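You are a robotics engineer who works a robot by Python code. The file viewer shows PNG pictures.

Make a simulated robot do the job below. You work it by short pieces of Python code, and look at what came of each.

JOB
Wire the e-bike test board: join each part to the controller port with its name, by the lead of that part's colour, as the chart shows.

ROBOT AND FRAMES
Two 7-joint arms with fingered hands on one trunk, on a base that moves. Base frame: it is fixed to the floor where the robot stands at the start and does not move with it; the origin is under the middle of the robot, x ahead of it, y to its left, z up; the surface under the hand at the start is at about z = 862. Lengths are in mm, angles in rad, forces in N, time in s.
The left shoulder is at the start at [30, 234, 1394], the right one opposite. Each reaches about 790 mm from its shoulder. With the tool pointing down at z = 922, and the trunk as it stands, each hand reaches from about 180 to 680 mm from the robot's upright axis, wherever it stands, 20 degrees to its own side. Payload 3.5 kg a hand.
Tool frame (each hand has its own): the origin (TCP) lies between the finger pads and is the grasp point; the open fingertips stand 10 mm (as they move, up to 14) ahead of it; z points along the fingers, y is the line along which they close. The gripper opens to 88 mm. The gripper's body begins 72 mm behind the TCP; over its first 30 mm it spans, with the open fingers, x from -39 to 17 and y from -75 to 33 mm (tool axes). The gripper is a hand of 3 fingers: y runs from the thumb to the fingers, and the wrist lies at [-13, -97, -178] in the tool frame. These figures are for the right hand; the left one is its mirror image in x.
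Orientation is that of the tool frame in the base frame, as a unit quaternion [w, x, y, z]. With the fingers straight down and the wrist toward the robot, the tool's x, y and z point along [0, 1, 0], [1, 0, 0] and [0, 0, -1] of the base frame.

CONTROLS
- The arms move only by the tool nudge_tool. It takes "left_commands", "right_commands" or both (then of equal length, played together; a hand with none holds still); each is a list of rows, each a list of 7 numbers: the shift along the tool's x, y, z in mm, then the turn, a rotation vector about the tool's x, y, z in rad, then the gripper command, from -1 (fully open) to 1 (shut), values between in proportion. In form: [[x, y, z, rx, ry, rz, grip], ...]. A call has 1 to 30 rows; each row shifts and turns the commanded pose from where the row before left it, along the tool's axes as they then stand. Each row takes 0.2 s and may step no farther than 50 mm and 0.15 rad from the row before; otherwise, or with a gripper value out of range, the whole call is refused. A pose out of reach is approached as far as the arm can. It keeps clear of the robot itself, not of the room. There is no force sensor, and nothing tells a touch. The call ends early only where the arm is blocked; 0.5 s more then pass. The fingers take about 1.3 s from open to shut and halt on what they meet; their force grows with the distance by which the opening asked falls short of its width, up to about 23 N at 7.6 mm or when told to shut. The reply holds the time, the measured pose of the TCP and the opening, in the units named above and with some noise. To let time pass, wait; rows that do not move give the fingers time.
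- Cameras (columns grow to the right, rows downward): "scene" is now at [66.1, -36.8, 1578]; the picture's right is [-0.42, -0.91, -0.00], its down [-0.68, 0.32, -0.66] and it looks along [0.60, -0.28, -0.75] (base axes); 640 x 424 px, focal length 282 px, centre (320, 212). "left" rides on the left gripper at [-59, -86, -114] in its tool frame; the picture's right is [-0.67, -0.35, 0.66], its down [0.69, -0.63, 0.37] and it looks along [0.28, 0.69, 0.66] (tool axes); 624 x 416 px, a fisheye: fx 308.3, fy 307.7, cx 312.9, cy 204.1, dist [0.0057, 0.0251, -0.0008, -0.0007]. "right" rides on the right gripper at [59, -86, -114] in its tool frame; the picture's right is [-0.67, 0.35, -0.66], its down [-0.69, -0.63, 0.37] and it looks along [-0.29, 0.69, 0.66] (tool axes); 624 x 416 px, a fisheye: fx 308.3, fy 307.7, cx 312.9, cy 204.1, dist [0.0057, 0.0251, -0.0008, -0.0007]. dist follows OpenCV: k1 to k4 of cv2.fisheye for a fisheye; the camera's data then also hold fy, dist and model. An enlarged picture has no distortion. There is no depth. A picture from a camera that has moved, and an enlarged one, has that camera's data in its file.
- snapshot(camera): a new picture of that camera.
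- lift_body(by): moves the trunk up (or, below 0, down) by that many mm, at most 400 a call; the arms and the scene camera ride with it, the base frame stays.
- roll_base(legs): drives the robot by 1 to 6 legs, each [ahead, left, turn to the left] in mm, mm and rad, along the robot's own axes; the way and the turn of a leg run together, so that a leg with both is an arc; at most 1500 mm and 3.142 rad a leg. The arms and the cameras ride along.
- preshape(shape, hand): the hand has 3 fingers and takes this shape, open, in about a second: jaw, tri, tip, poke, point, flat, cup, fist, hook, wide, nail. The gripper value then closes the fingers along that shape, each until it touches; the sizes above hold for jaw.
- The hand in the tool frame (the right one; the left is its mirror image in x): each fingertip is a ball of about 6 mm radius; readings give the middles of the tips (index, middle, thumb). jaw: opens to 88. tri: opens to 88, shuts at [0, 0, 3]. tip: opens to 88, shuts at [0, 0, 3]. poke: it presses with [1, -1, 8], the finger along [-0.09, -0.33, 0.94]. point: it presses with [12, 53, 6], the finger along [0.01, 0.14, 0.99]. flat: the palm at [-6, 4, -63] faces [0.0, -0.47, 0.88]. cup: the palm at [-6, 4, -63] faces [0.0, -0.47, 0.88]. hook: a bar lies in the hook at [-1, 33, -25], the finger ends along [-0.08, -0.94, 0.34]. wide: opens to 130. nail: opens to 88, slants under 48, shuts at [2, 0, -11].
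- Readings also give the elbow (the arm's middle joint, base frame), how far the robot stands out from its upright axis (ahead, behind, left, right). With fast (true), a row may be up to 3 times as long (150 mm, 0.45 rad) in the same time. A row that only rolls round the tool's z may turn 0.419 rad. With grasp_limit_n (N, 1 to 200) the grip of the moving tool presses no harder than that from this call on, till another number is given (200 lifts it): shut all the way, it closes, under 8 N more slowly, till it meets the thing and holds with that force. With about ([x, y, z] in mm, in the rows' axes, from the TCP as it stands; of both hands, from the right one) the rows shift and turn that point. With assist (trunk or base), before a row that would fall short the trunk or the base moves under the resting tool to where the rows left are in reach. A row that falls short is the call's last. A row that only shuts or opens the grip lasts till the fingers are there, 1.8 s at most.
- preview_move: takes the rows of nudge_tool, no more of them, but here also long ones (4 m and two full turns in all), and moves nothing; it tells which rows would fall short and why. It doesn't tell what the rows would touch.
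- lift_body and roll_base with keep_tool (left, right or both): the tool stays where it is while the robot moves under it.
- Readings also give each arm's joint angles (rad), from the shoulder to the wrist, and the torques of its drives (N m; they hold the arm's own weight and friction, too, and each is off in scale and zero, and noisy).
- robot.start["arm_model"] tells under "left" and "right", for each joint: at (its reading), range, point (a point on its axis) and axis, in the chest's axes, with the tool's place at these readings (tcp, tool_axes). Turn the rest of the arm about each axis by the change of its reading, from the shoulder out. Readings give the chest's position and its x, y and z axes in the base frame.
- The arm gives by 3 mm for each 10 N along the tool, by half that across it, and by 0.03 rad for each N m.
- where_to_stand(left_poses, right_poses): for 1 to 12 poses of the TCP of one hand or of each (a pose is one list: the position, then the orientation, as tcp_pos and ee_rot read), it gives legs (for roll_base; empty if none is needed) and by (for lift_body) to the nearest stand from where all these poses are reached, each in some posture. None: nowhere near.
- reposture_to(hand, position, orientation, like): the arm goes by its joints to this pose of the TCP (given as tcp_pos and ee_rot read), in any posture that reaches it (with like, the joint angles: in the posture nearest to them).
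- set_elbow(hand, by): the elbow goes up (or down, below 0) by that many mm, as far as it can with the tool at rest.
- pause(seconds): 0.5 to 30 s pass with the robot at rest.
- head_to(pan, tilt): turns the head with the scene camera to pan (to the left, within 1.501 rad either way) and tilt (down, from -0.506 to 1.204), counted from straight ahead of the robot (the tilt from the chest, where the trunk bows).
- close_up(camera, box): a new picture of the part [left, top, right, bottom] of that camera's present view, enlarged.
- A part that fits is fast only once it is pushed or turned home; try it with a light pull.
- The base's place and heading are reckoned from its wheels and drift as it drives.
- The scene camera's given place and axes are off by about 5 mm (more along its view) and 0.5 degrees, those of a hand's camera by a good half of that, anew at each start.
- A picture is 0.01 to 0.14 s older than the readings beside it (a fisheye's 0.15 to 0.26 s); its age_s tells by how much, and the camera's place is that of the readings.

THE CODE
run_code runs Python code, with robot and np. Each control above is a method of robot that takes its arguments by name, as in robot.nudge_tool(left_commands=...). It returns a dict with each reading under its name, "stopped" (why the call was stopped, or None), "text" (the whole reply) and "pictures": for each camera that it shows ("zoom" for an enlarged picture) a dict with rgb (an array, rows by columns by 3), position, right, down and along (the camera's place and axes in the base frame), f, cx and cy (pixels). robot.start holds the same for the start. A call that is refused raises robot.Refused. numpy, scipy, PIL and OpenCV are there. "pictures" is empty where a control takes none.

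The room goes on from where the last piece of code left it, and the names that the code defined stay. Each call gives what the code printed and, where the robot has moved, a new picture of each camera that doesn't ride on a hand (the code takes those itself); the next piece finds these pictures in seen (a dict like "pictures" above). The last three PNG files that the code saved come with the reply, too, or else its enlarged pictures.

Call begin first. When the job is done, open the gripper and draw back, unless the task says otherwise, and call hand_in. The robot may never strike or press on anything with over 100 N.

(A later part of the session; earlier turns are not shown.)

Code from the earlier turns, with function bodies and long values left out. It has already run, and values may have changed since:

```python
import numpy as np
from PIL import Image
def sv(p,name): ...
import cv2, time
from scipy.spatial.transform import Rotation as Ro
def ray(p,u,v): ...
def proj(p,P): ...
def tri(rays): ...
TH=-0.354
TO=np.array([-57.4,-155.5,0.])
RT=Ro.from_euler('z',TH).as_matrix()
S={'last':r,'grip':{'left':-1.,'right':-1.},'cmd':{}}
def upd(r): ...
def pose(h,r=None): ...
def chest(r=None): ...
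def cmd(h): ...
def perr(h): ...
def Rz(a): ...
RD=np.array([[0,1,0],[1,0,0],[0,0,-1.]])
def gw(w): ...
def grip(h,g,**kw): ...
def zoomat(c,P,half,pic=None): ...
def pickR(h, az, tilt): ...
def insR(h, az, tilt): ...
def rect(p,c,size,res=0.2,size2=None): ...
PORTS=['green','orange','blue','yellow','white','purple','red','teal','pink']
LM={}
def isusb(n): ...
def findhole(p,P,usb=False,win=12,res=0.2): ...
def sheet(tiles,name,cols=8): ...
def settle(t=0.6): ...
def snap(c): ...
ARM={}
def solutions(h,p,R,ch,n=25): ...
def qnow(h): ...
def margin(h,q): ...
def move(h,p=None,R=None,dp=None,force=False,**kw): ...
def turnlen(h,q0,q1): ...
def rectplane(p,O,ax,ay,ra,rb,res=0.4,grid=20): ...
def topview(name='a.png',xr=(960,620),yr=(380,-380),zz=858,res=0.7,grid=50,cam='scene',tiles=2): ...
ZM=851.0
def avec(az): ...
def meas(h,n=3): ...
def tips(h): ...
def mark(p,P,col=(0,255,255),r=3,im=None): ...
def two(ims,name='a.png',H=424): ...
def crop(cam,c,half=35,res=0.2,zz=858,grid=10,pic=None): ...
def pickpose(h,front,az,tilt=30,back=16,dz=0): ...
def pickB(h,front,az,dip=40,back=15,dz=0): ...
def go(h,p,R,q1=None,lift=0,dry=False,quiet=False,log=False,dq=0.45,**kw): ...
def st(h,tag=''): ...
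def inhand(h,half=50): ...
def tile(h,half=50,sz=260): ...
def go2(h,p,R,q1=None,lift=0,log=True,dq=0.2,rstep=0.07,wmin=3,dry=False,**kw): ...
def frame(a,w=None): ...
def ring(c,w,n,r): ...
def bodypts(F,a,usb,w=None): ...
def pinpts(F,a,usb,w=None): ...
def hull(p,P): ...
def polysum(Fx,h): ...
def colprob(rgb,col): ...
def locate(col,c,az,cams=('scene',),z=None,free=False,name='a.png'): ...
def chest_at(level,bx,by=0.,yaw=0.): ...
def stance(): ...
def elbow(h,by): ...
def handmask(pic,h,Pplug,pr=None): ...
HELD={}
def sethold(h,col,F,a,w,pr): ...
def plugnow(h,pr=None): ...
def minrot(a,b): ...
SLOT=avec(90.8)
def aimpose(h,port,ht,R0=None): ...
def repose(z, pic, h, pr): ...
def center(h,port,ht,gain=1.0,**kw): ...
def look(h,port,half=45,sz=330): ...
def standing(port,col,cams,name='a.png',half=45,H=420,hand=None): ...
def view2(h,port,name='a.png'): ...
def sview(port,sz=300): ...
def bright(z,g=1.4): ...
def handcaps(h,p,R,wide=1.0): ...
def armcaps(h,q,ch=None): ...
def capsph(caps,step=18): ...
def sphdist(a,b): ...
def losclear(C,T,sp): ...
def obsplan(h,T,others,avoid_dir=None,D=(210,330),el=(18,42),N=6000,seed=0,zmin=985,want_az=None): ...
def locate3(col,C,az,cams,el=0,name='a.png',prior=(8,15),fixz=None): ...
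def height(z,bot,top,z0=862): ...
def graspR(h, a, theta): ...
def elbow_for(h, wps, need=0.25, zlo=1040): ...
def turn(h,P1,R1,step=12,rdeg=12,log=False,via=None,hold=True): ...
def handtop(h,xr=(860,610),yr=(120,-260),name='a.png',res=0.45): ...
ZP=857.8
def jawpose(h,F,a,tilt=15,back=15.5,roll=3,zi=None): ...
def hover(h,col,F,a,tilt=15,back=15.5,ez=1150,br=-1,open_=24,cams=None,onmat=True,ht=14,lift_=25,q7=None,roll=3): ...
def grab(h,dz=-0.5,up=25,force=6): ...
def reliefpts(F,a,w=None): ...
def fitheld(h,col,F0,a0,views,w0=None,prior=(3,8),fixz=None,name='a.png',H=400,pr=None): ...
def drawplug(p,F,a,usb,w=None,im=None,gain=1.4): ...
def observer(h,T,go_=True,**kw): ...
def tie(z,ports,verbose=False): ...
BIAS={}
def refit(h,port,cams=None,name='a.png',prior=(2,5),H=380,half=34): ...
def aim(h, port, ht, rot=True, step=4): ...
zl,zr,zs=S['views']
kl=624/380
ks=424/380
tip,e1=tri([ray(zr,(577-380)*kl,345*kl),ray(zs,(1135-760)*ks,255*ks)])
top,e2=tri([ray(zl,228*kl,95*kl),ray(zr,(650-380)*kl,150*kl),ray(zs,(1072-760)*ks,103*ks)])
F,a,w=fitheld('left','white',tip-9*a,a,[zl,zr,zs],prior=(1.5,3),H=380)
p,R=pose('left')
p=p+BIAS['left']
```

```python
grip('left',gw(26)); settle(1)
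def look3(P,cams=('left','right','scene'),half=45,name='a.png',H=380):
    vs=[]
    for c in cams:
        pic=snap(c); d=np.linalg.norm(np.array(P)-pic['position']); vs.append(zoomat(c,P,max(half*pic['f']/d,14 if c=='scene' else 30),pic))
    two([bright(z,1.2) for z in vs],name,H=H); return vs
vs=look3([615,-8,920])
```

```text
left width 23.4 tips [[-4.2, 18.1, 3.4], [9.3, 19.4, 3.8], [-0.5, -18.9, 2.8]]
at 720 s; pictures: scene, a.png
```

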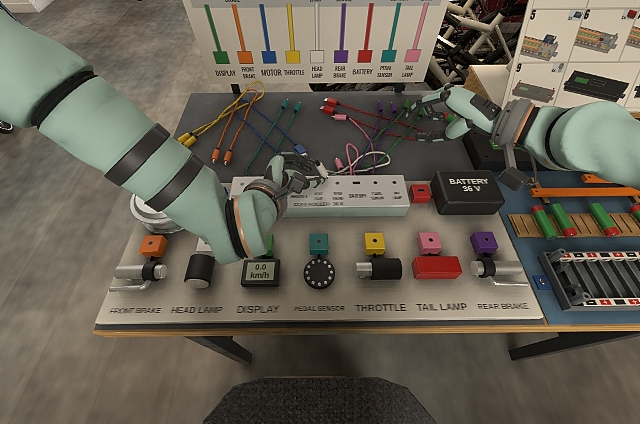

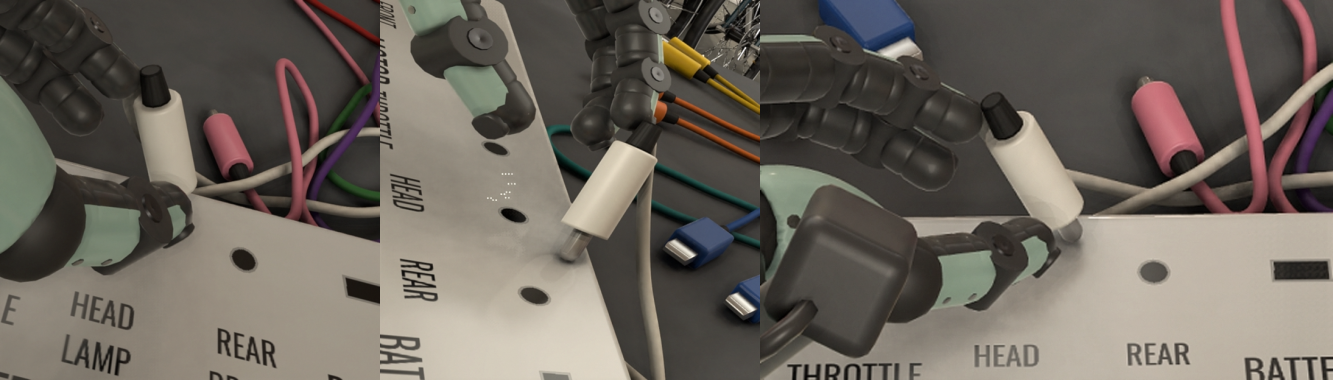

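```python
R=cmd('left')[1]; move('left',dp=-R[:,2]*30+[-10,0,15],step=10); move('left',dp=[0,20,50])
assert go('right',[600,-300,1030],Rz(50)@RD,br=-1)
assert go('left',[700,215,960],pickR('left',-5,0),br=-1,lift=30); settle()
F,a,w=locate3('orange',[716,205,ZP],175,('scene','left'),fixz=ZP,name='b.png')
topview(tiles=3)
```

```text
left at [581.39  28.72 963.7 ] err [ 0.91 -2.28  0.6 ] rerr(mrad) [-6. -4. -6.] w 23.5
left at [ 581.43   50.27 1014.5 ] err [ 0.95 -0.73  1.4 ] rerr(mrad) [-6. -4. -6.] w 23.5
right at [ 598.98 -299.54 1029.4 ] elbow [ 293. -514. 1178.] q [ 1.26  1.62 -0.88  1.85  2.32 -1.24  0.01]
left at [698.62 214.9  961.  ] elbow [ 447.  338. 1236.] q [ 2.13  0.88 -2.43  1.06 -2.67 -1.41 -1.38]
orange front [700.92 205.54 857.91] az 176.7 el 0.1 w [-0.06 -1.   -0.  ]
at 736 s; pictures: scene, b.png, a.png
```

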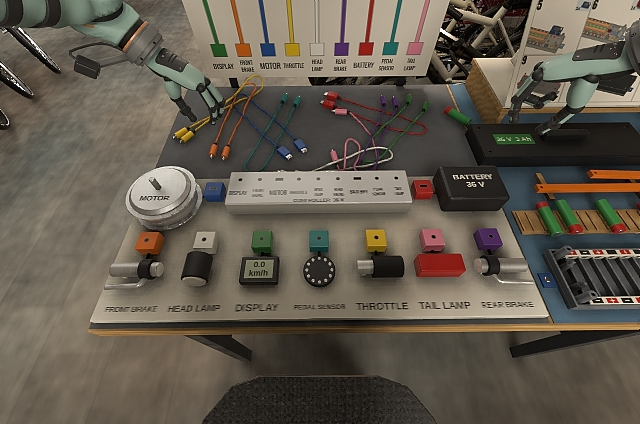

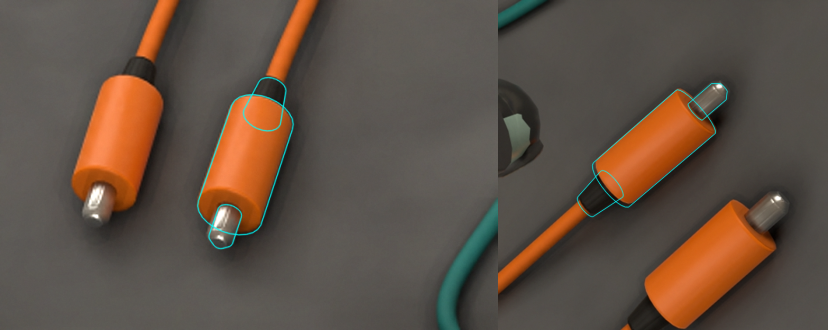

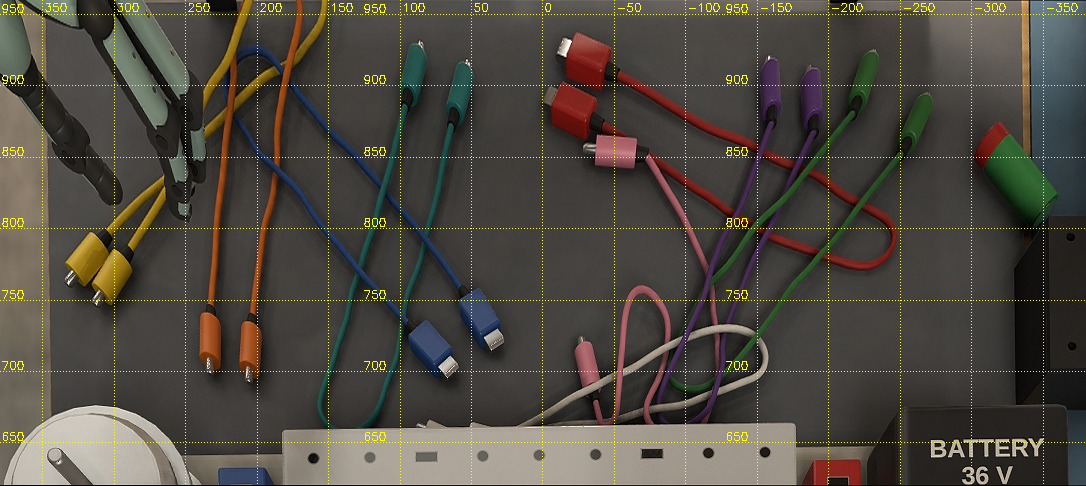

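```python
Rt=pickR('left',-3.3,0); C=F-14.5*a; P=np.array([C[0],C[1],857+3.])-Rt@[2,0,0]
assert go('left',P+[0,0,50],Rt,br=-1,ez=1080)
grip('left',gw(20),grasp_limit_n=10)
move('left',P+[0,0,12],step=12); settle()
F,a,w=locate3('orange',F-14*a,176.7,('left',),prior=(2,4),fixz=ZP,name=None)
C=F-14.5*a; P=np.array([C[0],C[1],857+3.])-Rt@[2,0,0]-0.5*perr('left')[0]*[1,1,0]
move('left',P+[0,0,3],step=4); move('left',P+[0,0,-2],step=2); settle(); print(tips('left')[:,2]); T=[st('left','open')]
grip('left',1.0,grasp_limit_n=8); settle(2); T.append(st('left','closed'))
move('left',dp=[0,0,14],step=4); settle(); T.append(st('left','up'))
settle(10); T.append(st('left','10s'))
sheet(T,'a.png',4)
```

```text
left at [712.62 204.73 909.5 ] elbow [ 462.  327. 1205.] q [ 2.01  0.81 -2.4   0.99 -2.67 -1.33 -1.44]
left width 21.0 tips [[-4.6, 15.3, 3.5], [9.2, 16.2, 2.9], [0.0, -13.2, 1.8]] 
left at [712.62 204.73 872.3 ] err [-0.78 -0.1   0.3 ] rerr(mrad) [-2. -0. -3.] w 20.5
orange front [700.72 205.21 857.8 ] az 175.9 el -0.0 w [-0.07 -1.   -0.  ]
left at [713.78 205.05 863.3 ] err [0.15 0.69 0.3 ] rerr(mrad) [-2. -0. -3.] w 20.5
left at [714.07 202.81 860.2 ] err [ 0.44 -1.55  2.2 ] rerr(mrad) [ 0.  0. -6.] w 20.6
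[857.73 857.03 856.97]
open 741.9 19.8 [-4.0, 16.6, 2.8] [0.5, -16.8, 3.5]
left width 8.8 tips [[-5.4, 10.2, 3.3], [8.3, 10.3, 2.8], [0.1, -11.2, 3.3]] 
closed 745.2 7.9 [-5.4, 10.2, 3.3] [0.1, -11.2, 3.3]
left at [713.34 203.93 871.6 ] err [-0.29 -0.43 -0.4 ] rerr(mrad) [-2. -0. -3.] w 7.9
up 747.1 7.9 [-5.4, 10.2, 3.3] [0.1, -11.2, 3.3]
10s 757.1 6.2 [-6.5, 8.9, 3.1] [-0.1, -11.4, 3.1]
at 757 s; pictures: scene, a.png
```

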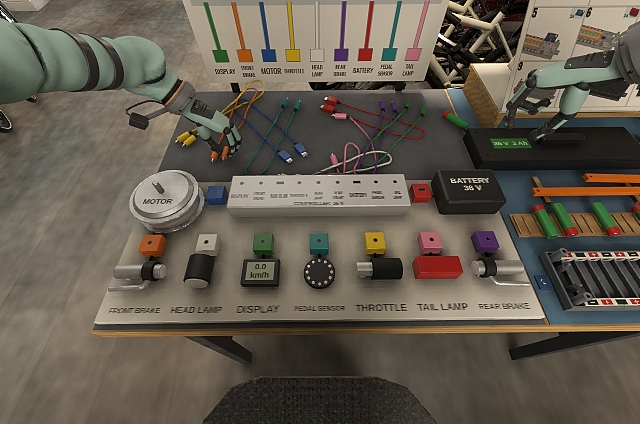

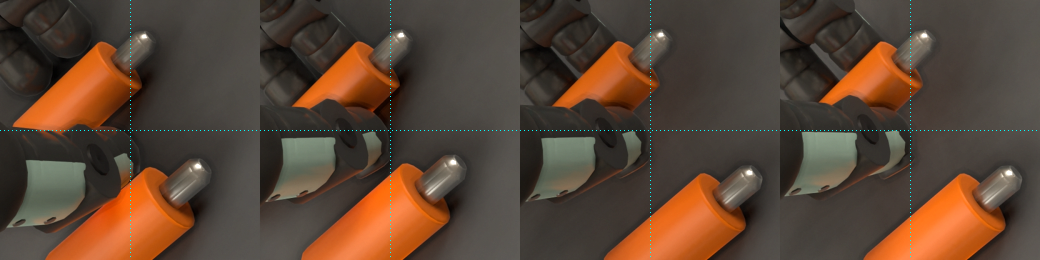

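```python
move('left',dp=[0,0,22],step=6); R0=cmd('left')[1]; T=[]
def spin(h,ax,degs):
    for d in degs:
        dz,s=elbow_for(h,[(cmd(h)[0],Ro.from_rotvec(ax*np.radians(d)).as_matrix()@R0)])
        if abs(dz)>8: upd(robot.set_elbow(hand=h,by=float(dz)))
        move(h,R=Ro.from_rotvec(ax*np.radians(d)).as_matrix()@R0,rstep=0.06,quiet=True); settle(0.5); T.append(st(h,d))
        if S['last'][h+'_grip_width']<2: break
try: spin('left',a,[0,15,30,45,30,15,0,-15,-30])
finally: sheet(T,'a.png',5); print(qnow('left'))
```

```text
left at [713.59 204.98 893.7 ] err [-0.04  0.62 -0.3 ] rerr(mrad) [-2. -0. -3.] w 6.0
0 759.1 6.0 [-5.4, 9.8, 3.3] [-0.3, -11.0, 2.8]
15 761.0 6.4 [-5.4, 9.8, 3.3] [-0.3, -11.0, 2.8]
30 763.6 6.4 [-5.4, 9.8, 3.3] [-0.3, -11.0, 2.8]
[ 1.55  0.76 -2.02  0.53 -2.26 -1.82 -1.41]
Traceback (most recent call last):
  File "code117", line 9, in <module>
    try: spin('left',a,[0,15,30,45,30,15,0,-15,-30])
         ~~~~^^^^^^^^^^^^^^^^^^^^^^^^^^^^^^^^^^^^^^^
  File "code117", line 7, in spin
    move(h,R=Ro.from_rotvec(ax*np.radians(d)).as_matrix()@R0,rstep=0.06,quiet=True); settle(0.5); T.append(st(h,d))
    ~~~~^^^^^^^^^^^^^^^^^^^^^^^^^^^^^^^^^^^^^^^^^^^^^^^^^^^^^^^^^^^^^^^^^^^^^^^^^^^
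  File "code29", line 70, in move
    if bad or e>3: raise RuntimeError(f'guard {h} {bad} e={e:.1f} q={q} {lowpts(h,q)}')
                   ^^^^^^^^^^^^^^^^^^^^^^^^^^^^^^^^^^^^^^^^^^^^^^^^^^^^^^^^^^^^^^^^^^^^
RuntimeError: guard left [] e=17.8 q=[ 1.4   0.72 -1.84  0.41 -2.12 -1.99 -1.35] {'tcp': array([700.95, 206.49, 886.56]), 'elbow': array([ 456.53,  344.68, 1053.88]), 'wrist': array([718.84, 398.5 , 949.7 ]), 'cam': array([645.5 , 348.56, 911.32])}
at 764 s; pictures: scene, a.png
```

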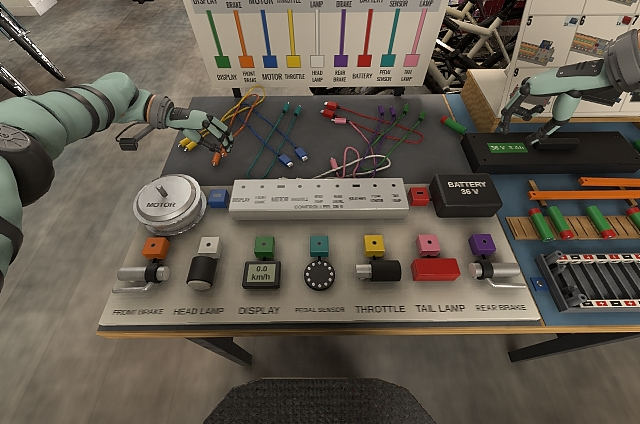

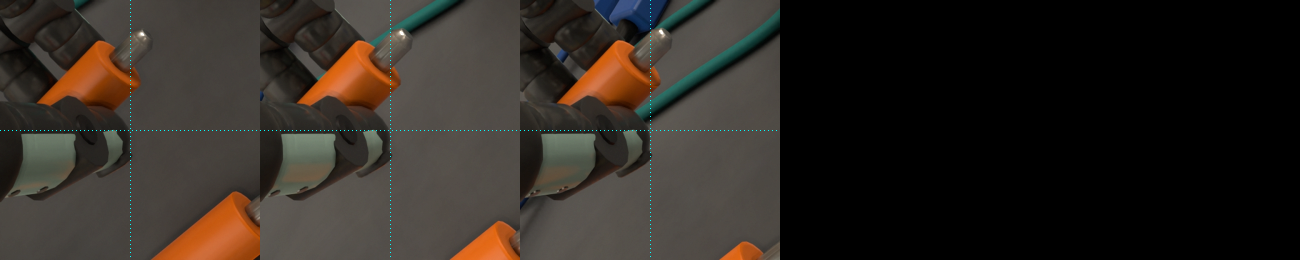

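```python
T=[]
try: spin('left',a,[10,-10,-30,-45,-60,-45,-30,-15,0])
finally: sheet(T,'a.png',5); print(qnow('left'))
```

```text
10 766.3 6.1 [-5.4, 9.8, 3.3] [-0.3, -11.0, 2.8]
-10 768.4 6.1 [-5.4, 9.8, 3.3] [-0.3, -11.0, 2.8]
[ 1.99  0.7  -2.47  0.97 -2.78 -1.24 -1.39]
Traceback (most recent call last):
  File "code118", line 3, in <module>
    try: spin('left',a,[10,-10,-30,-45,-60,-45,-30,-15,0])
         ~~~~^^^^^^^^^^^^^^^^^^^^^^^^^^^^^^^^^^^^^^^^^^^^^
  File "code117", line 7, in spin
    move(h,R=Ro.from_rotvec(ax*np.radians(d)).as_matrix()@R0,rstep=0.06,quiet=True); settle(0.5); T.append(st(h,d))
    ~~~~^^^^^^^^^^^^^^^^^^^^^^^^^^^^^^^^^^^^^^^^^^^^^^^^^^^^^^^^^^^^^^^^^^^^^^^^^^^
  File "code29", line 70, in move
    if bad or e>3: raise RuntimeError(f'guard {h} {bad} e={e:.1f} q={q} {lowpts(h,q)}')
                   ^^^^^^^^^^^^^^^^^^^^^^^^^^^^^^^^^^^^^^^^^^^^^^^^^^^^^^^^^^^^^^^^^^^^
RuntimeError: guard left ['limit'] e=10.0 q=[ 2.01  0.6  -2.54  0.89 -2.83 -1.28 -1.29] {'tcp': array([717.97, 203.95, 894.15]), 'elbow': array([ 477.37,  272.67, 1208.76]), 'wrist': array([ 738.22,  239.4 , 1092.92]), 'cam': array([ 665.64,  253.76, 1030.73])}
at 768 s; pictures: scene, a.png
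```

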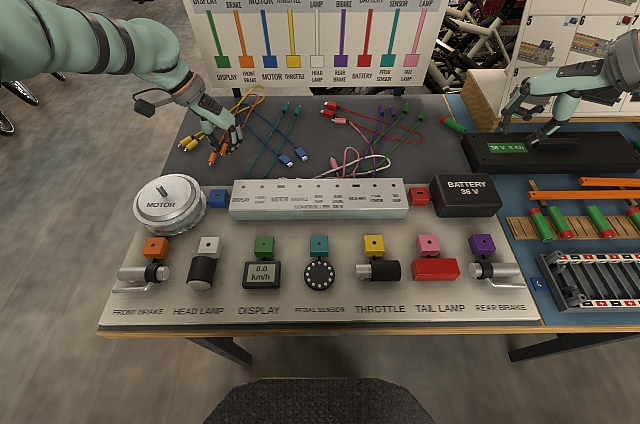

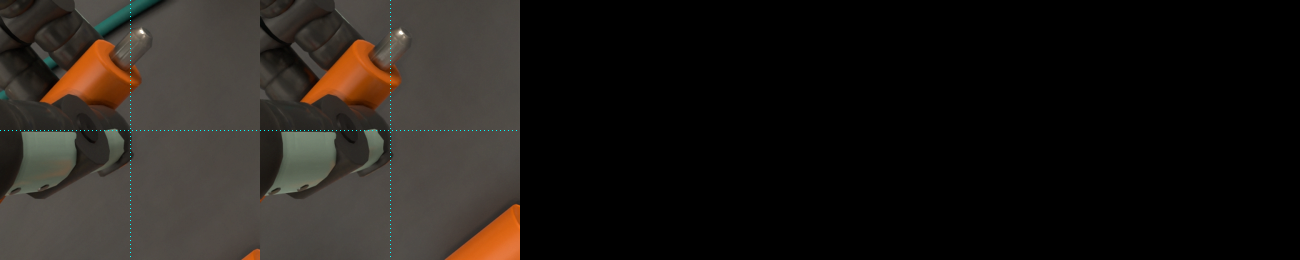

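```python
T=[]; spin('left',a,[0])
def cable(col,c,half=30,zz=ZM+2.1,cam='scene',name=None):
    pic=snap(cam); P=np.array([c[0],c[1],zz]); d=np.linalg.norm(P-pic['position']); z=zoomat(cam,P,max(half*1.2*pic['f']/d,16 if cam=='scene' else 30),pic)
    im,X,Y=rect(z,P,half,0.25); m=(colprob(im,col)>0.5)&(np.hypot(X-c[0],Y-c[1])<half*0.7); Q=np.c_[X[m],Y[m]]; mu=Q.mean(0); v=np.linalg.svd(Q-mu,full_matrices=False)[2][0]
    if name: Image.fromarray(im).save(name)
    return mu,np.degrees(np.arctan2(v[1],v[0]))
print(cable('teal',(715,143),half=22),cable('teal',(715,143),half=22,cam='left'))
```

```text
0 769.9 6.1 [-5.4, 9.8, 3.3] [-0.3, -11.0, 2.8]
(array([716.37, 147.44]), np.float64(162.68638468440957)) (array([710.43, 149.67]), np.float64(162.6523069073642))
at 770 s; pictures: scene, 1623_zoom.png, 1625_zoom.png, 1627_zoom.png
```

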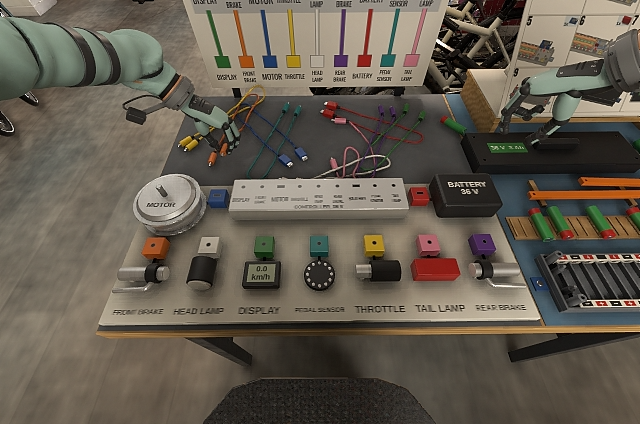

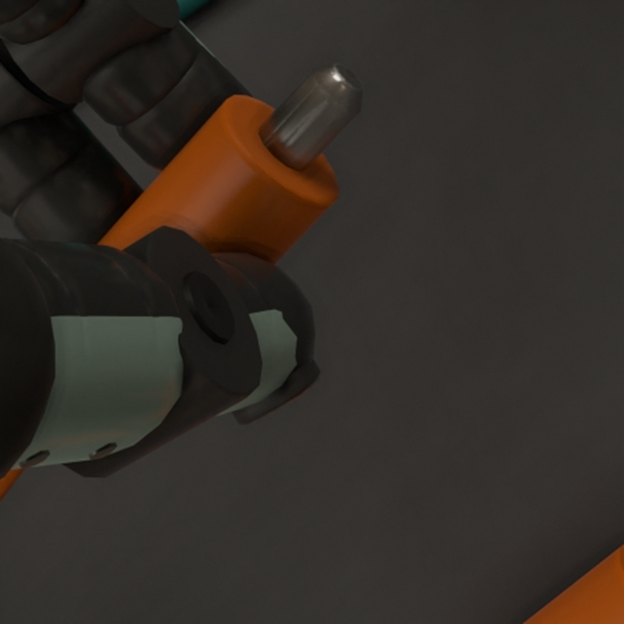

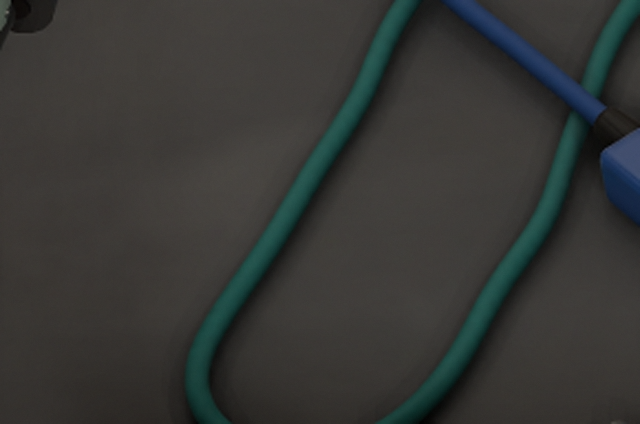

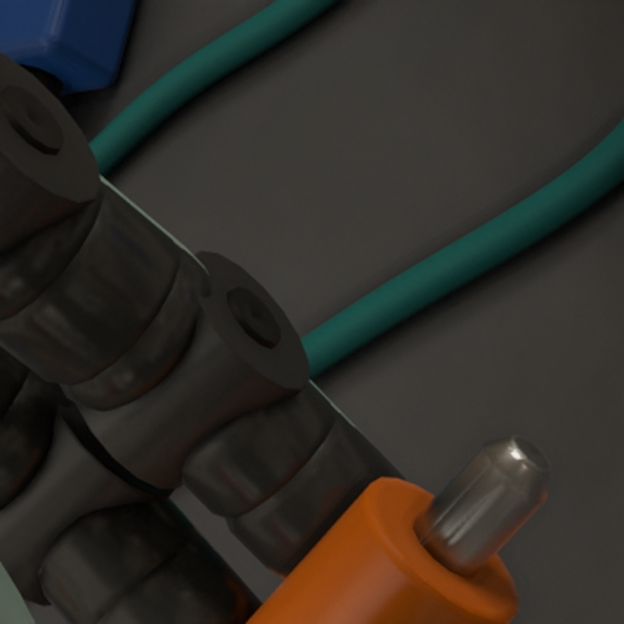

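```python
R=cmd('left')[1]; P=np.array([716.4,147.4,860.])-R@[2,-0.6,0]
turn('left',P+[0,0,20],R); move('left',P+[0,0,5],step=5); settle(); T=[st('left','above')]
for dz in (1,-2,-4):
    move('left',P+[0,0,dz],step=1.5); settle(); T.append(st('left',dz))
move('left',P+[0,0,18],step=5); settle(); T.append(st('left','up'))
grip('left',1.0,grasp_limit_n=15); settle(3); T.append(st('left','15N'))
grip('left',1.0,grasp_limit_n=23); settle(3); T.append(st('left','23N'))
settle(8); T.append(st('left','8s'))
sheet(T,'a.png',4)
```

```text
left at [715.57 145.69 879.7 ] w 6.5 q [ 1.91  0.67 -2.35  0.93 -2.69 -1.21 -1.44] elbow [ 478.  293. 1188.]
left at [715.58 146.22 864.3 ] err [ 1.21 -0.69 -0.7 ] rerr(mrad) [-2. -0.  3.] w 6.6
above 773.4 6.9 [-5.4, 9.8, 3.3] [-0.7, -11.3, 2.9]
left at [713.67 146.48 861.5 ] err [-0.69 -0.44  0.5 ] rerr(mrad) [-2. -0.  3.] w 7.3
1 775.1 7.3 [-5.4, 9.8, 3.3] [0.4, -11.1, 3.0]
left at [715.11 147.22 860.4 ] err [0.74 0.31 2.4 ] rerr(mrad) [-2. -2.  3.] w 7.1
-2 776.4 7.1 [-5.4, 9.8, 3.3] [-1.4, -10.9, 3.2]
left at [715.01 147.19 860.3 ] err [0.64 0.27 4.3 ] rerr(mrad) [ 1. -4.  1.] w 7.2
-4 777.6 7.4 [-5.4, 9.8, 3.3] [-1.4, -10.9, 3.2]
left at [713.86 146.55 878.  ] err [-0.51 -0.37 -0.  ] rerr(mrad) [-2.  2.  3.] w 7.3
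up 779.5 7.3 [-5.4, 9.8, 3.3] [-0.4, -10.7, 2.9]
left width 6.9 tips [[-5.3, 9.8, 2.8], [9.0, 10.3, 2.7], [-0.2, -10.0, 3.1]] 
15N 782.9 5.8 [-3.4, 9.8, 3.5] [0.8, -9.7, 3.4]
left width 5.9 tips [[-3.4, 9.8, 3.5], [9.5, 10.4, 4.0], [0.8, -10.1, 2.0]] 
23N 786.4 5.4 [-4.9, 8.7, 3.3] [0.1, -10.1, 2.4]
8s 794.4 5.5 [-6.5, 8.7, 3.0] [0.1, -10.1, 2.4]
at 794 s; pictures: scene, a.png
```

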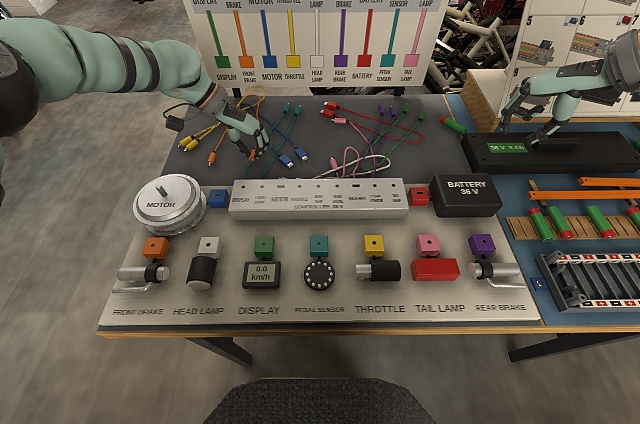

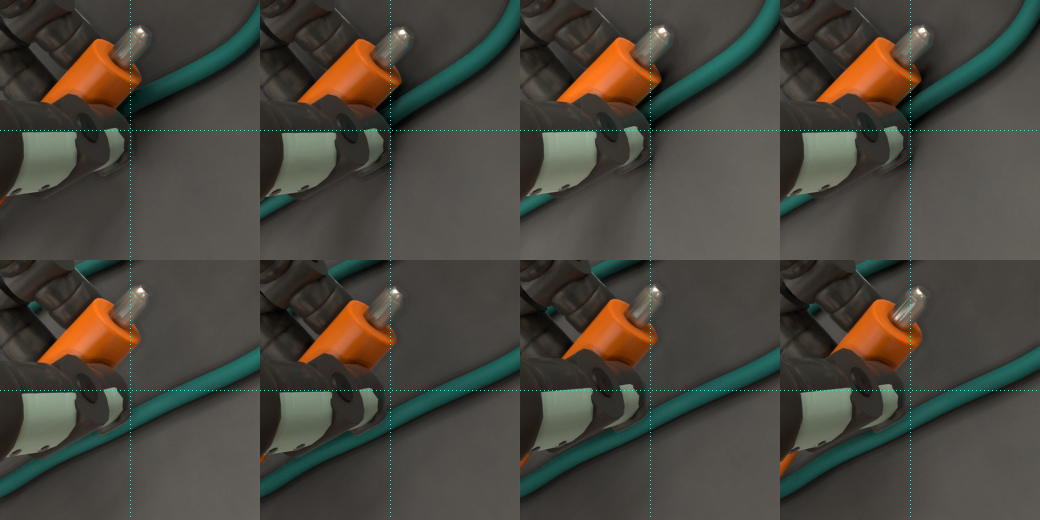

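```python
grip('left',1.0,grasp_limit_n=6)
R1=pickR('left',55,0)
turn('left',[712,186,885],R1,via=5); move('left',[712,186,862],step=5); settle()
grip('left',gw(22)); move('left',dp=[0,0,60],step=15); settle()
F,a,w=locate3('orange',[712,186,ZP],235,('scene','left'),fixz=ZP,name='a.png')
zs=zoomat('scene',[440,140,880],50); sv(zs,'b.png'); zs2=zoomat('scene',[440,-190,880],55); sv(zs2,'c.png')
```

```text
left width 6.6 tips [[-6.4, 10.0, 2.5], [10.1, 7.3, 2.8], [-0.7, -10.7, 2.9]] 
Traceback (most recent call last):
  File "code121", line 4, in <module>
    turn('left',[712,186,885],R1,via=5); move('left',[712,186,862],step=5); settle()
    ~~~~^^^^^^^^^^^^^^^^^^^^^^^^^^^^^^^
  File "code105", line 29, in turn
    if not move(h,p,R,step=step,rstep=0.06,quiet=True): return False
           ~~~~^^^^^^^^^^^^^^^^^^^^^^^^^^^^^^^^^^^^^^^
  File "code29", line 70, in move
    if bad or e>3: raise RuntimeError(f'guard {h} {bad} e={e:.1f} q={q} {lowpts(h,q)}')
                   ^^^^^^^^^^^^^^^^^^^^^^^^^^^^^^^^^^^^^^^^^^^^^^^^^^^^^^^^^^^^^^^^^^^^
RuntimeError: guard left ['limit'] e=0.0 q=[ 2.13  0.82 -2.54  1.45 -2.76 -0.34 -1.22] {'tcp': array([712.49, 178.15, 886.52]), 'elbow': array([ 450.21,  324.09, 1254.24]), 'wrist': array([ 655.31,  257.28, 1064.41]), 'cam': array([ 610.55,  200.21, 1000.51])}
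at 799 s; pictures: scene
```

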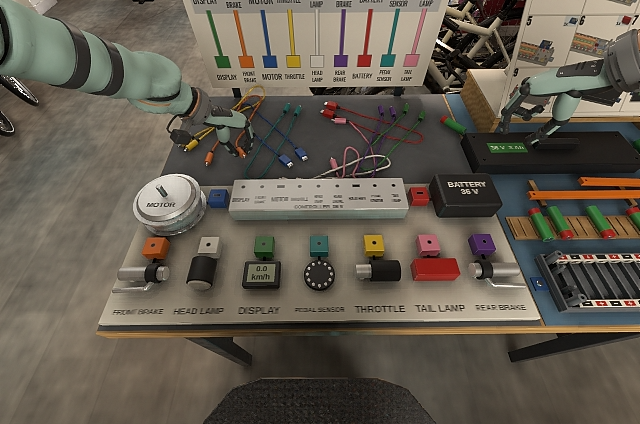

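```python
R=cmd('left')[1]; az=np.degrees(np.arctan2(-R[1,0],-R[0,0])); print(az)
move('left',[714,186,880],force=True,step=6); move('left',[714,186,862],step=5,force=True); settle()
grip('left',gw(22)); move('left',dp=[0,0,50],step=15,force=True); settle()
F,a,w=locate3('orange',[712,186,ZP],az,('scene','left'),fixz=ZP,name='a.png')
zs=zoomat('scene',[440,140,880],50); sv(zs,'b.png'); zs2=zoomat('scene',[440,-190,880],55); sv(zs2,'c.png')
```

```text
-148.32000000000002
left at [713.3  186.43 880.3 ] err [-0.7   0.43  0.3 ] rerr(mrad) [-1.  2. -1.] w 8.0
left at [715.88 184.93 863.1 ] err [ 1.88 -1.07  1.1 ] rerr(mrad) [0. 0. 1.] w 8.0
left width 20.3 tips [[-5.2, 16.6, 3.2], [8.6, 17.0, 3.0], [0.7, -18.1, 2.1]] 
left at [714.3  184.88 913.4 ] err [ 0.3  -1.12  1.4 ] rerr(mrad) [0. 0. 1.] w 20.0
orange front [697.39 184.89 857.79] az -166.7 el 0.1 w [ 0.23 -0.97  0.  ]
at 805 s; pictures: scene, a.png, b.png, c.png
```

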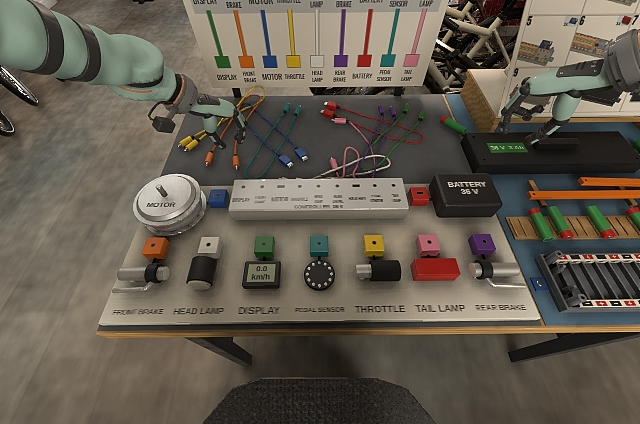

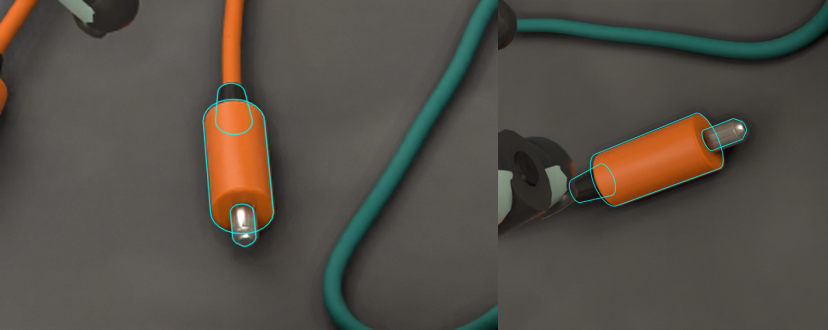

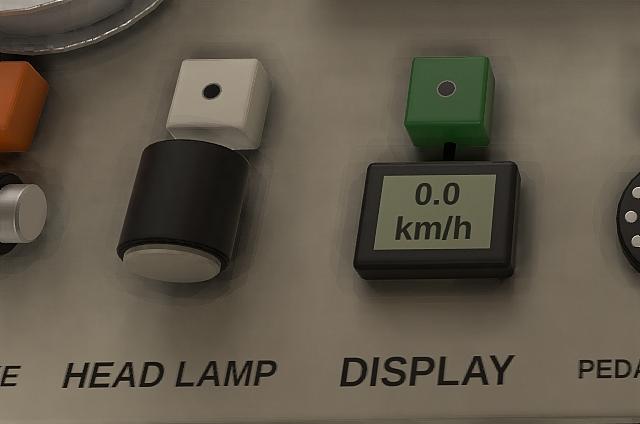

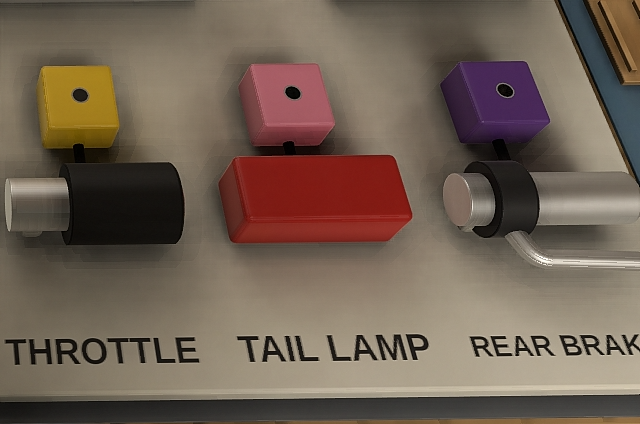

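```python
assert go('left',[600,330,1030],Rz(-30)@RD,br=-1,ez=1150)
def rd(tag): print(tag,S['last']['right_grip_width'],S['last']['right_fingertips'])
grip('right',1.0,grasp_limit_n=3); settle(2); rd('3N')
go('right',[600,-280,1030],Rz(40)@RD,br=-1,quiet=True); settle(1); rd('own reposture')
go('left',[600,320,1030],Rz(-25)@RD,br=-1,quiet=True); settle(1); rd('other reposture')
grip('left',gw(30),grasp_limit_n=25); settle(2); rd('other limit 25')
move('right',dp=[0,5,0],quiet=True); settle(2); rd('own move')
grip('right',1.0,grasp_limit_n=25); settle(2); rd('own limit 25')
grip('right',gw(24),grasp_limit_n=6)
```

```text
[ 1.94  1.1  -2.36  1.42 -2.26 -0.68 -1.14] tcp [702. 201. 924.] elb [ 421.  407. 1216.] wr [ 642.  358. 1039.] cam [ 614.  265. 1034.] z [-0.1 -0.6 -0.8]
  [ 1.7   1.25 -2.16  1.54 -1.83 -0.75 -0.98] tcp [692. 214. 935.] elb [ 393.  452. 1174.] wr [594. 386. 979.] cam [ 609.  305. 1029.] z [ 0.  -1.  -0.3]
  [ 1.47  1.33 -1.97  1.72 -1.4  -0.81 -0.82] tcp [682. 227. 946.] elb [ 367.  478. 1142.] wr [542. 374. 939.] cam [ 597.  338. 1010.] z [ 0.3 -0.9  0.2]
  [ 1.29  1.38 -1.77  1.93 -0.97 -0.88 -0.66] tcp [672. 240. 956.] elb [ 345.  493. 1123.] wr [497. 340. 933.] cam [575. 356. 987.] z [ 0.6 -0.6  0.5]
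  [ 1.17  1.43 -1.57  2.13 -0.54 -0.94 -0.5 ] tcp [661. 253. 967.] elb [ 328.  503. 1118.] wr [466. 308. 959.] cam [548. 358. 973.] z [ 0.8 -0.2  0.5]
  [ 1.11  1.47 -1.38  2.28 -0.11 -1.01 -0.34] tcp [651. 266. 977.] elb [ 315.  510. 1123.] wr [ 451.  287. 1001.] cam [521. 348. 974.] z [0.9 0.1 0.3]
  [ 1.09  1.52 -1.18  2.36  0.32 -1.07 -0.18] tcp [641. 279. 988.] elb [ 306.  514. 1133.] wr [ 448.  279. 1049.] cam [497. 335. 988.] z [0.9 0.4 0. ]
  [ 1.07  1.55 -0.99  2.36  0.75 -1.14 -0.02] tcp [631. 291. 998.] elb [ 298.  517. 1145.] wr [ 454.  280. 1097.] cam [ 480.  320. 1013.] z [ 0.8  0.5 -0.3]
  [ 1.05  1.58 -0.79  2.3   1.18 -1.21  0.14] tcp [ 620.  304. 1009.] elb [ 292.  518. 1153.] wr [ 470.  293. 1144.] cam [ 471.  306. 1049.] z [ 0.6  0.5 -0.6]
  [ 0.99  1.59 -0.6   2.14  1.61 -1.27  0.3 ] tcp [ 610.  317. 1019.] elb [ 285.  521. 1155.] wr [ 495.  327. 1186.] cam [ 476.  302. 1095.] z [ 0.3  0.4 -0.9]
  [ 0.86  1.58 -0.4   1.92  2.04 -1.34  0.46] tcp [ 600.  330. 1030.] elb [ 277.  525. 1145.] wr [ 522.  389. 1208.] cam [ 496.  322. 1144.] z [ 0.  0. -1.]
[[], [], ['wrist'], ['wrist'], [], [], [], [], [], [], []]
Traceback (most recent call last):
  File "code123", line 2, in <module>
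    assert go('left',[600,330,1030],Rz(-30)@RD,br=-1,ez=1150)
           ~~^^^^^^^^^^^^^^^^^^^^^^^^^^^^^^^^^^^^^^^^^^^^^^^^
AssertionError
at 805 s; pictures: none, as the robot has not moved
```

```python
assert go('left',[670,230,1040],cmd('left')[1],wq=3,mn=0.03)
assert go('left',[600,330,1060],Rz(-30)@RD,br=-1,ez=1170,lift=20)
def rd(tag): print(tag,S['last']['right_grip_width'],S['last']['right_fingertips'])
grip('right',1.0,grasp_limit_n=3); settle(2); rd('3N')
go('right',[600,-280,1030],Rz(40)@RD,br=-1,quiet=True); settle(1); rd('own reposture')
go('left',[600,320,1050],Rz(-25)@RD,br=-1,quiet=True); settle(1); rd('other reposture')
grip('left',gw(30),grasp_limit_n=25); settle(2); rd('other limit 25')
move('right',dp=[0,5,0],quiet=True); settle(2); rd('own move')
grip('right',1.0,grasp_limit_n=25); settle(2); rd('own limit 25')
grip('right',gw(24),grasp_limit_n=6)
```

```text
left at [ 668.62  229.72 1040.3 ] elbow [ 382.  463. 1167.] q [ 1.63  1.34 -1.12  1.57 -1.52  1.35  2.34]
left at [ 600.27  330.16 1060.8 ] elbow [ 261.  513. 1213.] q [ 1.53  1.76 -1.13  1.92  2.18 -1.17  0.35]
right width 0.1 tips [[2.1, 2.1, 3.4], [-6.6, -3.0, -43.1], [0.2, -5.6, 2.0]] 
3N 0.1 [[2.1, 2.1, 3.4], [-6.9, -3.4, -45.5], [0.2, -5.6, 2.0]]
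own reposture 0.1 [[2.1, 2.1, 3.4], [-6.9, -3.4, -45.5], [0.2, -5.6, 2.0]]
other reposture 0.1 [[2.1, 2.1, 3.4], [-6.9, -3.4, -45.5], [0.2, -5.6, 2.0]]
left width 26.2 tips [[-5.5, 21.1, 4.6], [8.9, 20.5, 3.1], [1.4, -21.4, 3.0]] 
other limit 25 0.1 [[2.1, 2.1, 3.4], [-6.9, -3.4, -45.5], [0.2, -5.6, 2.0]]
own move 0.1 [[2.1, 2.1, 3.4], [-6.9, -3.4, -45.5], [0.2, -5.6, 2.0]]
right width 0.1 tips [[2.7, -8.4, -1.1], [-7.3, -3.0, -46.1], [-4.9, 1.5, -0.3]] 
own limit 25 0.1 [[4.3, -17.9, -6.7], [-7.7, 0.8, -47.1], [-3.6, 10.9, -4.6]]
right width 23.5 tips [[0.6, 17.6, 2.8], [-8.0, -3.1, -40.2], [-1.3, -17.3, 3.6]]
at 843 s; pictures: scene
```

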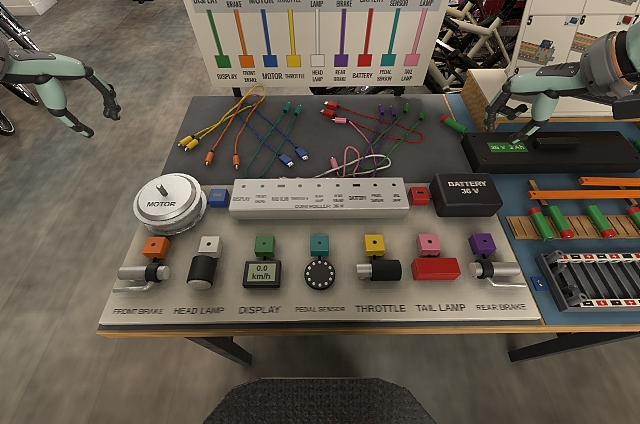

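```python
settle(); TPL={}
def gray(im): return cv2.cvtColor(im,cv2.COLOR_RGB2GRAY).astype(np.float32)
def matchtpl(z,n,win=8):
    c,hx,hy,t=TPL[n]; im,X,Y=rect(z,c,hx+win,0.25,hy+win); g=cv2.GaussianBlur(gray(im),(0,0),1.2); s=cv2.matchTemplate(g,t,cv2.TM_CCOEFF_NORMED)
    i,j=np.unravel_index(s.argmax(),s.shape)
    if not(0<i<s.shape[0]-1 and 0<j<s.shape[1]-1): return c,0
    pk=lambda a,b,c_:0.5*(a-c_)/(a-2*b+c_)
    di=i+pk(*s[i-1:i+2,j])-win*4; dj=j+pk(*s[i,j-1:j+2])-win*4
    return c+[-di*.25,-dj*.25,0],float(s[i,j])
pic=snap('scene'); ims=[]
def mk(n,c,hx,hy,near):
    c=np.array(c,float); z=zoomat('scene',(c+LM[near])/2,36 if n[0]=='f' else 20,pic); z2=tie(z,[near]); assert z2['tie'] is not None,n
    z=zoomat('scene',c,24,pic); z['position']=z['position']+z2['tie']
    im,X,Y=rect(z,c,hx,0.25,hy); TPL[n]=(c,hx,hy,cv2.GaussianBlur(gray(im),(0,0),1.2)); ims.append(cv2.resize(im,(240,96))); print(n,z2['tie'].round(2),end='; ')
for col in ['orange','white','green','teal','yellow','pink','purple']:
    P=LM['p_'+col]; mk('f_'+col,[P[0]-108,P[1]*0.985,861.7],12,30,'p_'+col)
for col in PORTS:
    P=LM['c_'+col]; mk('l_'+col,[P[0]-28,P[1],897.85],11,17,'c_'+col)
sheet(ims,'a.png',4)
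```

```text
Traceback (most recent call last):
  File "code125", line 17, in <module>
    P=LM['p_'+col]; mk('f_'+col,[P[0]-108,P[1]*0.985,861.7],12,30,'p_'+col)
                    ~~^^^^^^^^^^^^^^^^^^^^^^^^^^^^^^^^^^^^^^^^^^^^^^^^^^^^^
  File "code125", line 13, in mk
    c=np.array(c,float); z=zoomat('scene',(c+LM[near])/2,36 if n[0]=='f' else 20,pic); z2=tie(z,[near]); assert z2['tie'] is not None,n
                                                                                                                ^^^^^^^^^^^^^^^^^^^^^
AssertionError: f_orange
at 844 s; pictures: scene, 1717_zoom.png
```

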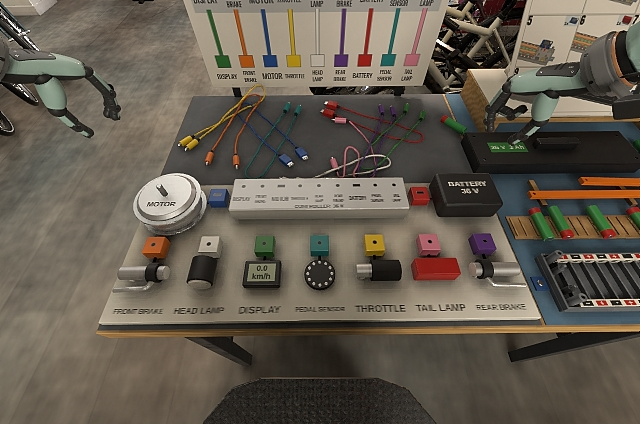

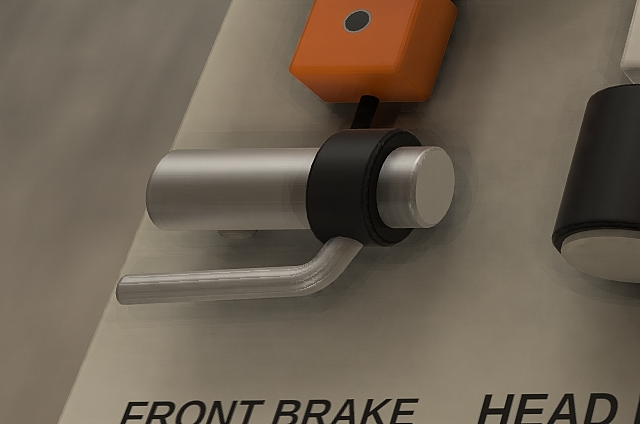

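```python
ims=[]
def mk(n,c,hx,hy,near):
    c=np.array(c,float); z2=tie(zoomat('scene',LM[near],20,pic),[near]); assert z2['tie'] is not None,n
    z=zoomat('scene',c,24,pic); z['position']=z['position']+z2['tie']
    im,X,Y=rect(z,c,hx,0.25,hy); TPL[n]=(c,hx,hy,cv2.GaussianBlur(gray(im),(0,0),1.2)); ims.append(cv2.resize(im,(240,110))); print(n,z2['tie'].round(2),end='; ')
for col in ['orange','white','green','teal','yellow','pink','purple']:
    P=LM['p_'+col]; mk('f_'+col,[P[0]-118,P[1]*0.985,861.7],11,30,'p_'+col)
for col in PORTS:
    P=LM['c_'+col]; mk('l_'+col,[P[0]-28,P[1],897.85],11,17,'c_'+col)
sheet(ims,'a.png',4)
```

```text
f_orange [-0.08  0.06 -0.  ]; f_white [-0.05  0.08  0.01]; f_green [-0.05  0.13  0.  ]; f_teal [-0.02  0.15 -0.01]; f_yellow [-0.02  0.17 -0.05]; f_pink [-0.01  0.16 -0.07]; f_purple [ 0.04  0.19 -0.11]; l_green [-0.06  0.12 -0.01]; l_orange [-0.07  0.13 -0.02]; l_blue [-0.05  0.17 -0.01]; l_yellow [-0.06  0.15 -0.04]; l_white [-0.05  0.15 -0.04]; l_purple [-0.05  0.21 -0.06]; l_red [-0.05  0.26 -0.08]; l_teal [-0.04  0.22 -0.09]; l_pink [-0.01  0.18 -0.07];
at 844 s; pictures: a.png
```

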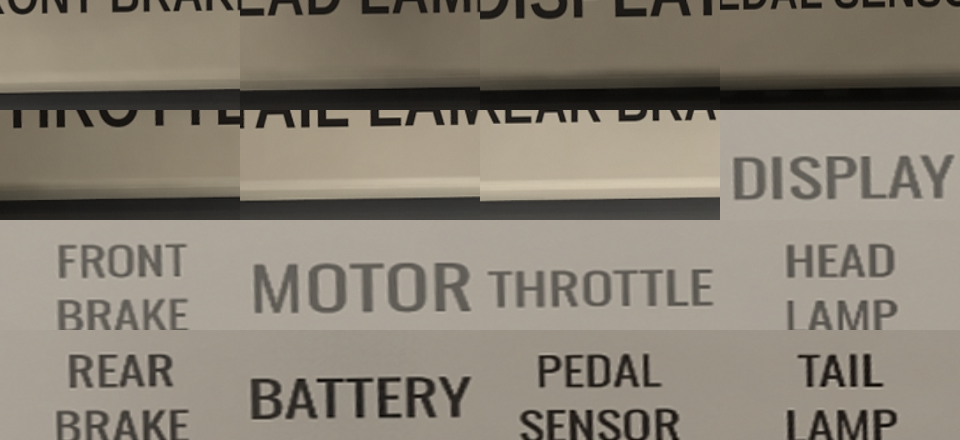

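```python
ims=[]
for col in ['orange','white','green','teal','yellow','pink','purple']:
    P=LM['p_'+col]; mk('f_'+col,[P[0]-106.5,P[1]*0.985,861.7],8,30,'p_'+col)
for col in PORTS:
    P=LM['c_'+col]; mk('l_'+col,[P[0]-31,P[1],897.85],10,17,'c_'+col)
sheet(ims,'a.png',4); print()
def lookat(P):
    x,y,yaw,lv=stance(); cp,cR=chest(); v=cR.T@(np.array(P,float)-(cp+cR@[95,0,200])); pan=np.arctan2(v[1],v[0]); tilt=np.arctan2(-v[2],np.hypot(v[0],v[1]))
    upd(robot.head_to(pan=float(np.clip(pan,-1.5,1.5)),tilt=float(np.clip(tilt,-.5,1.2)))); settle(0.5)
def reloc(nmax=5,win=14):
    global TH,TO,RT
    pic=snap('scene'); A=[];B=[]; sp=np.vstack([capsph(armcaps(h,qnow(h))) for h in ('left','right')]); cand=[]
    for n,(c,hx,hy,t) in TPL.items():
        u,v=proj(pic,c)[0]
        if 40<u<600 and 30<v<394 and losclear(pic['position'],c,sp)>12: cand.append(n)
    tried=[]
    while cand and len(A)<nmax:
        n=max(cand,key=lambda n:min([np.linalg.norm(TPL[n][0]-a) for a in A] or [-np.linalg.norm(TPL[n][0]-[600,pic['position'][1],900])])-0.4*np.linalg.norm(TPL[n][0]-pic['position'])); cand.remove(n)
        q,s=matchtpl(zoomat('scene',TPL[n][0],30,pic),n,win); tried.append((n,round(s,2)))
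        if s>0.75: A.append(TPL[n][0]); B.append(q)
    A=np.array(A)[:,:2]; B=np.array(B)[:,:2]; assert len(A)>=3,tried
    a=A-A.mean(0); b=B-B.mean(0); th=np.arctan2((a[:,0]*b[:,1]-a[:,1]*b[:,0]).sum(),(a*b).sum()); Q=Rz(np.degrees(th)); t=np.r_[B.mean(0),0]-Q@np.r_[A.mean(0),0]
    res=np.linalg.norm(A@Q[:2,:2].T+t[:2]-B,axis=1); print('reloc shift',(B-A).mean(0),'deg %.2f'%np.degrees(th),'res',res.round(2)); assert res.max()<1.5,tried
    TO=TO+RT@t; TH=TH+th; RT=Ro.from_euler('z',TH).as_matrix()
    for h in list(S['cmd']): p,R=S['cmd'][h]; S['cmd'][h]=(Q.T@(p-t),Q.T@R)
    BIAS.clear()
def base_to(x,y,yaw=0,keep=None,look=(600,0,880)):
    x0,y0,w0,lv=stance(); assert x<=120 and abs(yaw)<=65
    legs=[]; dw=np.radians(yaw-w0); d=np.array([x-x0,y-y0,0])
    if abs(dw)>0.01 and x<=x0: legs=[[*(Rz(-w0)@d)[:2],0],[0,0,dw]]
    elif abs(dw)>0.01: legs=[[0,0,dw],[*(Rz(-yaw)@d)[:2],0]]
    else: legs=[[*(Rz(-w0)@d)[:2],0]]
    legs=[[float(v) for v in l] for l in legs if np.hypot(l[0],l[1])>3 or abs(l[2])>0.01]
    if legs:
        r=upd(robot.roll_base(legs=legs,**({'keep_tool':keep} if keep else {}))); S['cmd']={}
        if r['stopped']: print('BASE STOPPED',r['stopped'])
    lookat(look); reloc(); print('stance',np.round(stance(),1))
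def geo(p0,R0,p1,R1,rdeg=14,dl=60,via=0):
    p0=np.array(p0,float); p1=np.array(p1,float); rv=Ro.from_matrix(R0.T@R1).as_rotvec(); n=int(max(1,np.ceil(np.degrees(np.linalg.norm(rv))/rdeg),np.ceil(np.linalg.norm(p1-p0)/dl)))
    return [(p0+(p1-p0)*i/n+[0,0,via*np.sin(np.pi*i/n)],R0@Ro.from_rotvec(rv*i/n).as_matrix()) for i in range(1,n+1)]
def graph(h,W,ch,q0=None,n=28,dmax=0.8,zel=1035):
    prev=None; layers=[]
    for p,R in W:
        L=[(q,mg,el) for q,mg,el in solutions(h,p,R,ch,n) if mg>0.08 and el[2]>zel and q[3]>0.3]
        if not L: return None,('unreachable',len(layers))
        Q=np.array([x[0] for x in L]); node=np.array([3*max(0,0.4-x[1])**2/0.1+max(0,1090-x[2][2])/60+max(0,0.7-x[0][3])*2+0.5*max(0,0.35-abs(x[0][5])) for x in L])
        if prev is None and q0 is None: c=node; bk=None
        else:
            Qp,cp=prev if prev else (q0[None],np.zeros(1)); D=Q[:,None]-Qp[None]; e=(D**2).sum(2)*1.5+np.where(np.abs(D).max(2)>dmax,1e4,0)+cp[None]; bk=e.argmin(1); c=e.min(1)+node
            if c.min()>1e4: return None,('break',len(layers))
        layers.append((Q,bk)); prev=(Q,c)
    i=int(c.argmin()); cost=float(c[i]); path=[]
    for Q,bk in layers[::-1]:
        path.append(Q[i]); i=bk[i] if bk is not None else i
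    return path[::-1],cost
def stances(h,W,ys,yaws=(0,),lvs=(-290,-220,-150),x=105,top=6,n=16,dmax=1.2):
    out=[]
    for y in ys:
        for yw in yaws:
            for lv in lvs:
                ch=chest_at(lv,x,y,yw); sh=ch[0]+ch[1]@ARM[h]['pt'][1]
                if max(np.linalg.norm(p+R@ARM[h]['w']-sh) for p,R in W)>590: continue
                path,c=graph(h,W,ch,n=n,dmax=dmax)
                if path: out.append((c+abs(yw)/60,y,yw,lv,min(margin(h,q) for q in path),path[0][4:].round(1),path[-1][4:].round(1)))
    out.sort(key=lambda o:o[0])
    for o in out[:top]: print(np.round(o[:5],2),o[5],o[6])
    return out
Pp,Rp=jawpose('right',F,a,tilt=5,roll=1.5); azi=25
W=[(Pp,Rp)]+geo(Pp,Rp,[640,125,945],pickR('right',azi+180,5),30,200)+geo([640,125,945],pickR('right',azi+180,5),LM['c_orange']+[0,0,25],insR('right',azi,15),25)
t0=time.time(); o=stances('right',W,(250,350,450,550),yaws=(0,-25,-45)); print(time.time()-t0)
```

```text
f_orange [-0.08  0.06 -0.  ]; f_white [-0.05  0.08  0.  ]; f_green [-0.05  0.13  0.  ]; f_teal [-0.02  0.15 -0.01]; f_yellow [-0.02  0.17 -0.05]; f_pink [-0.01  0.16 -0.07]; f_purple [ 0.04  0.19 -0.11]; l_green [-0.06  0.11 -0.01]; l_orange [-0.07  0.13 -0.02]; l_blue [-0.05  0.18 -0.01]; l_yellow [-0.06  0.15 -0.04]; l_white [-0.05  0.15 -0.04]; l_purple [-0.05  0.21 -0.06]; l_red [-0.05  0.26 -0.08]; l_teal [-0.04  0.22 -0.09]; l_pink [-0.01  0.18 -0.07]; 
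1.6677851676940918
at 844 s; pictures: a.png
```

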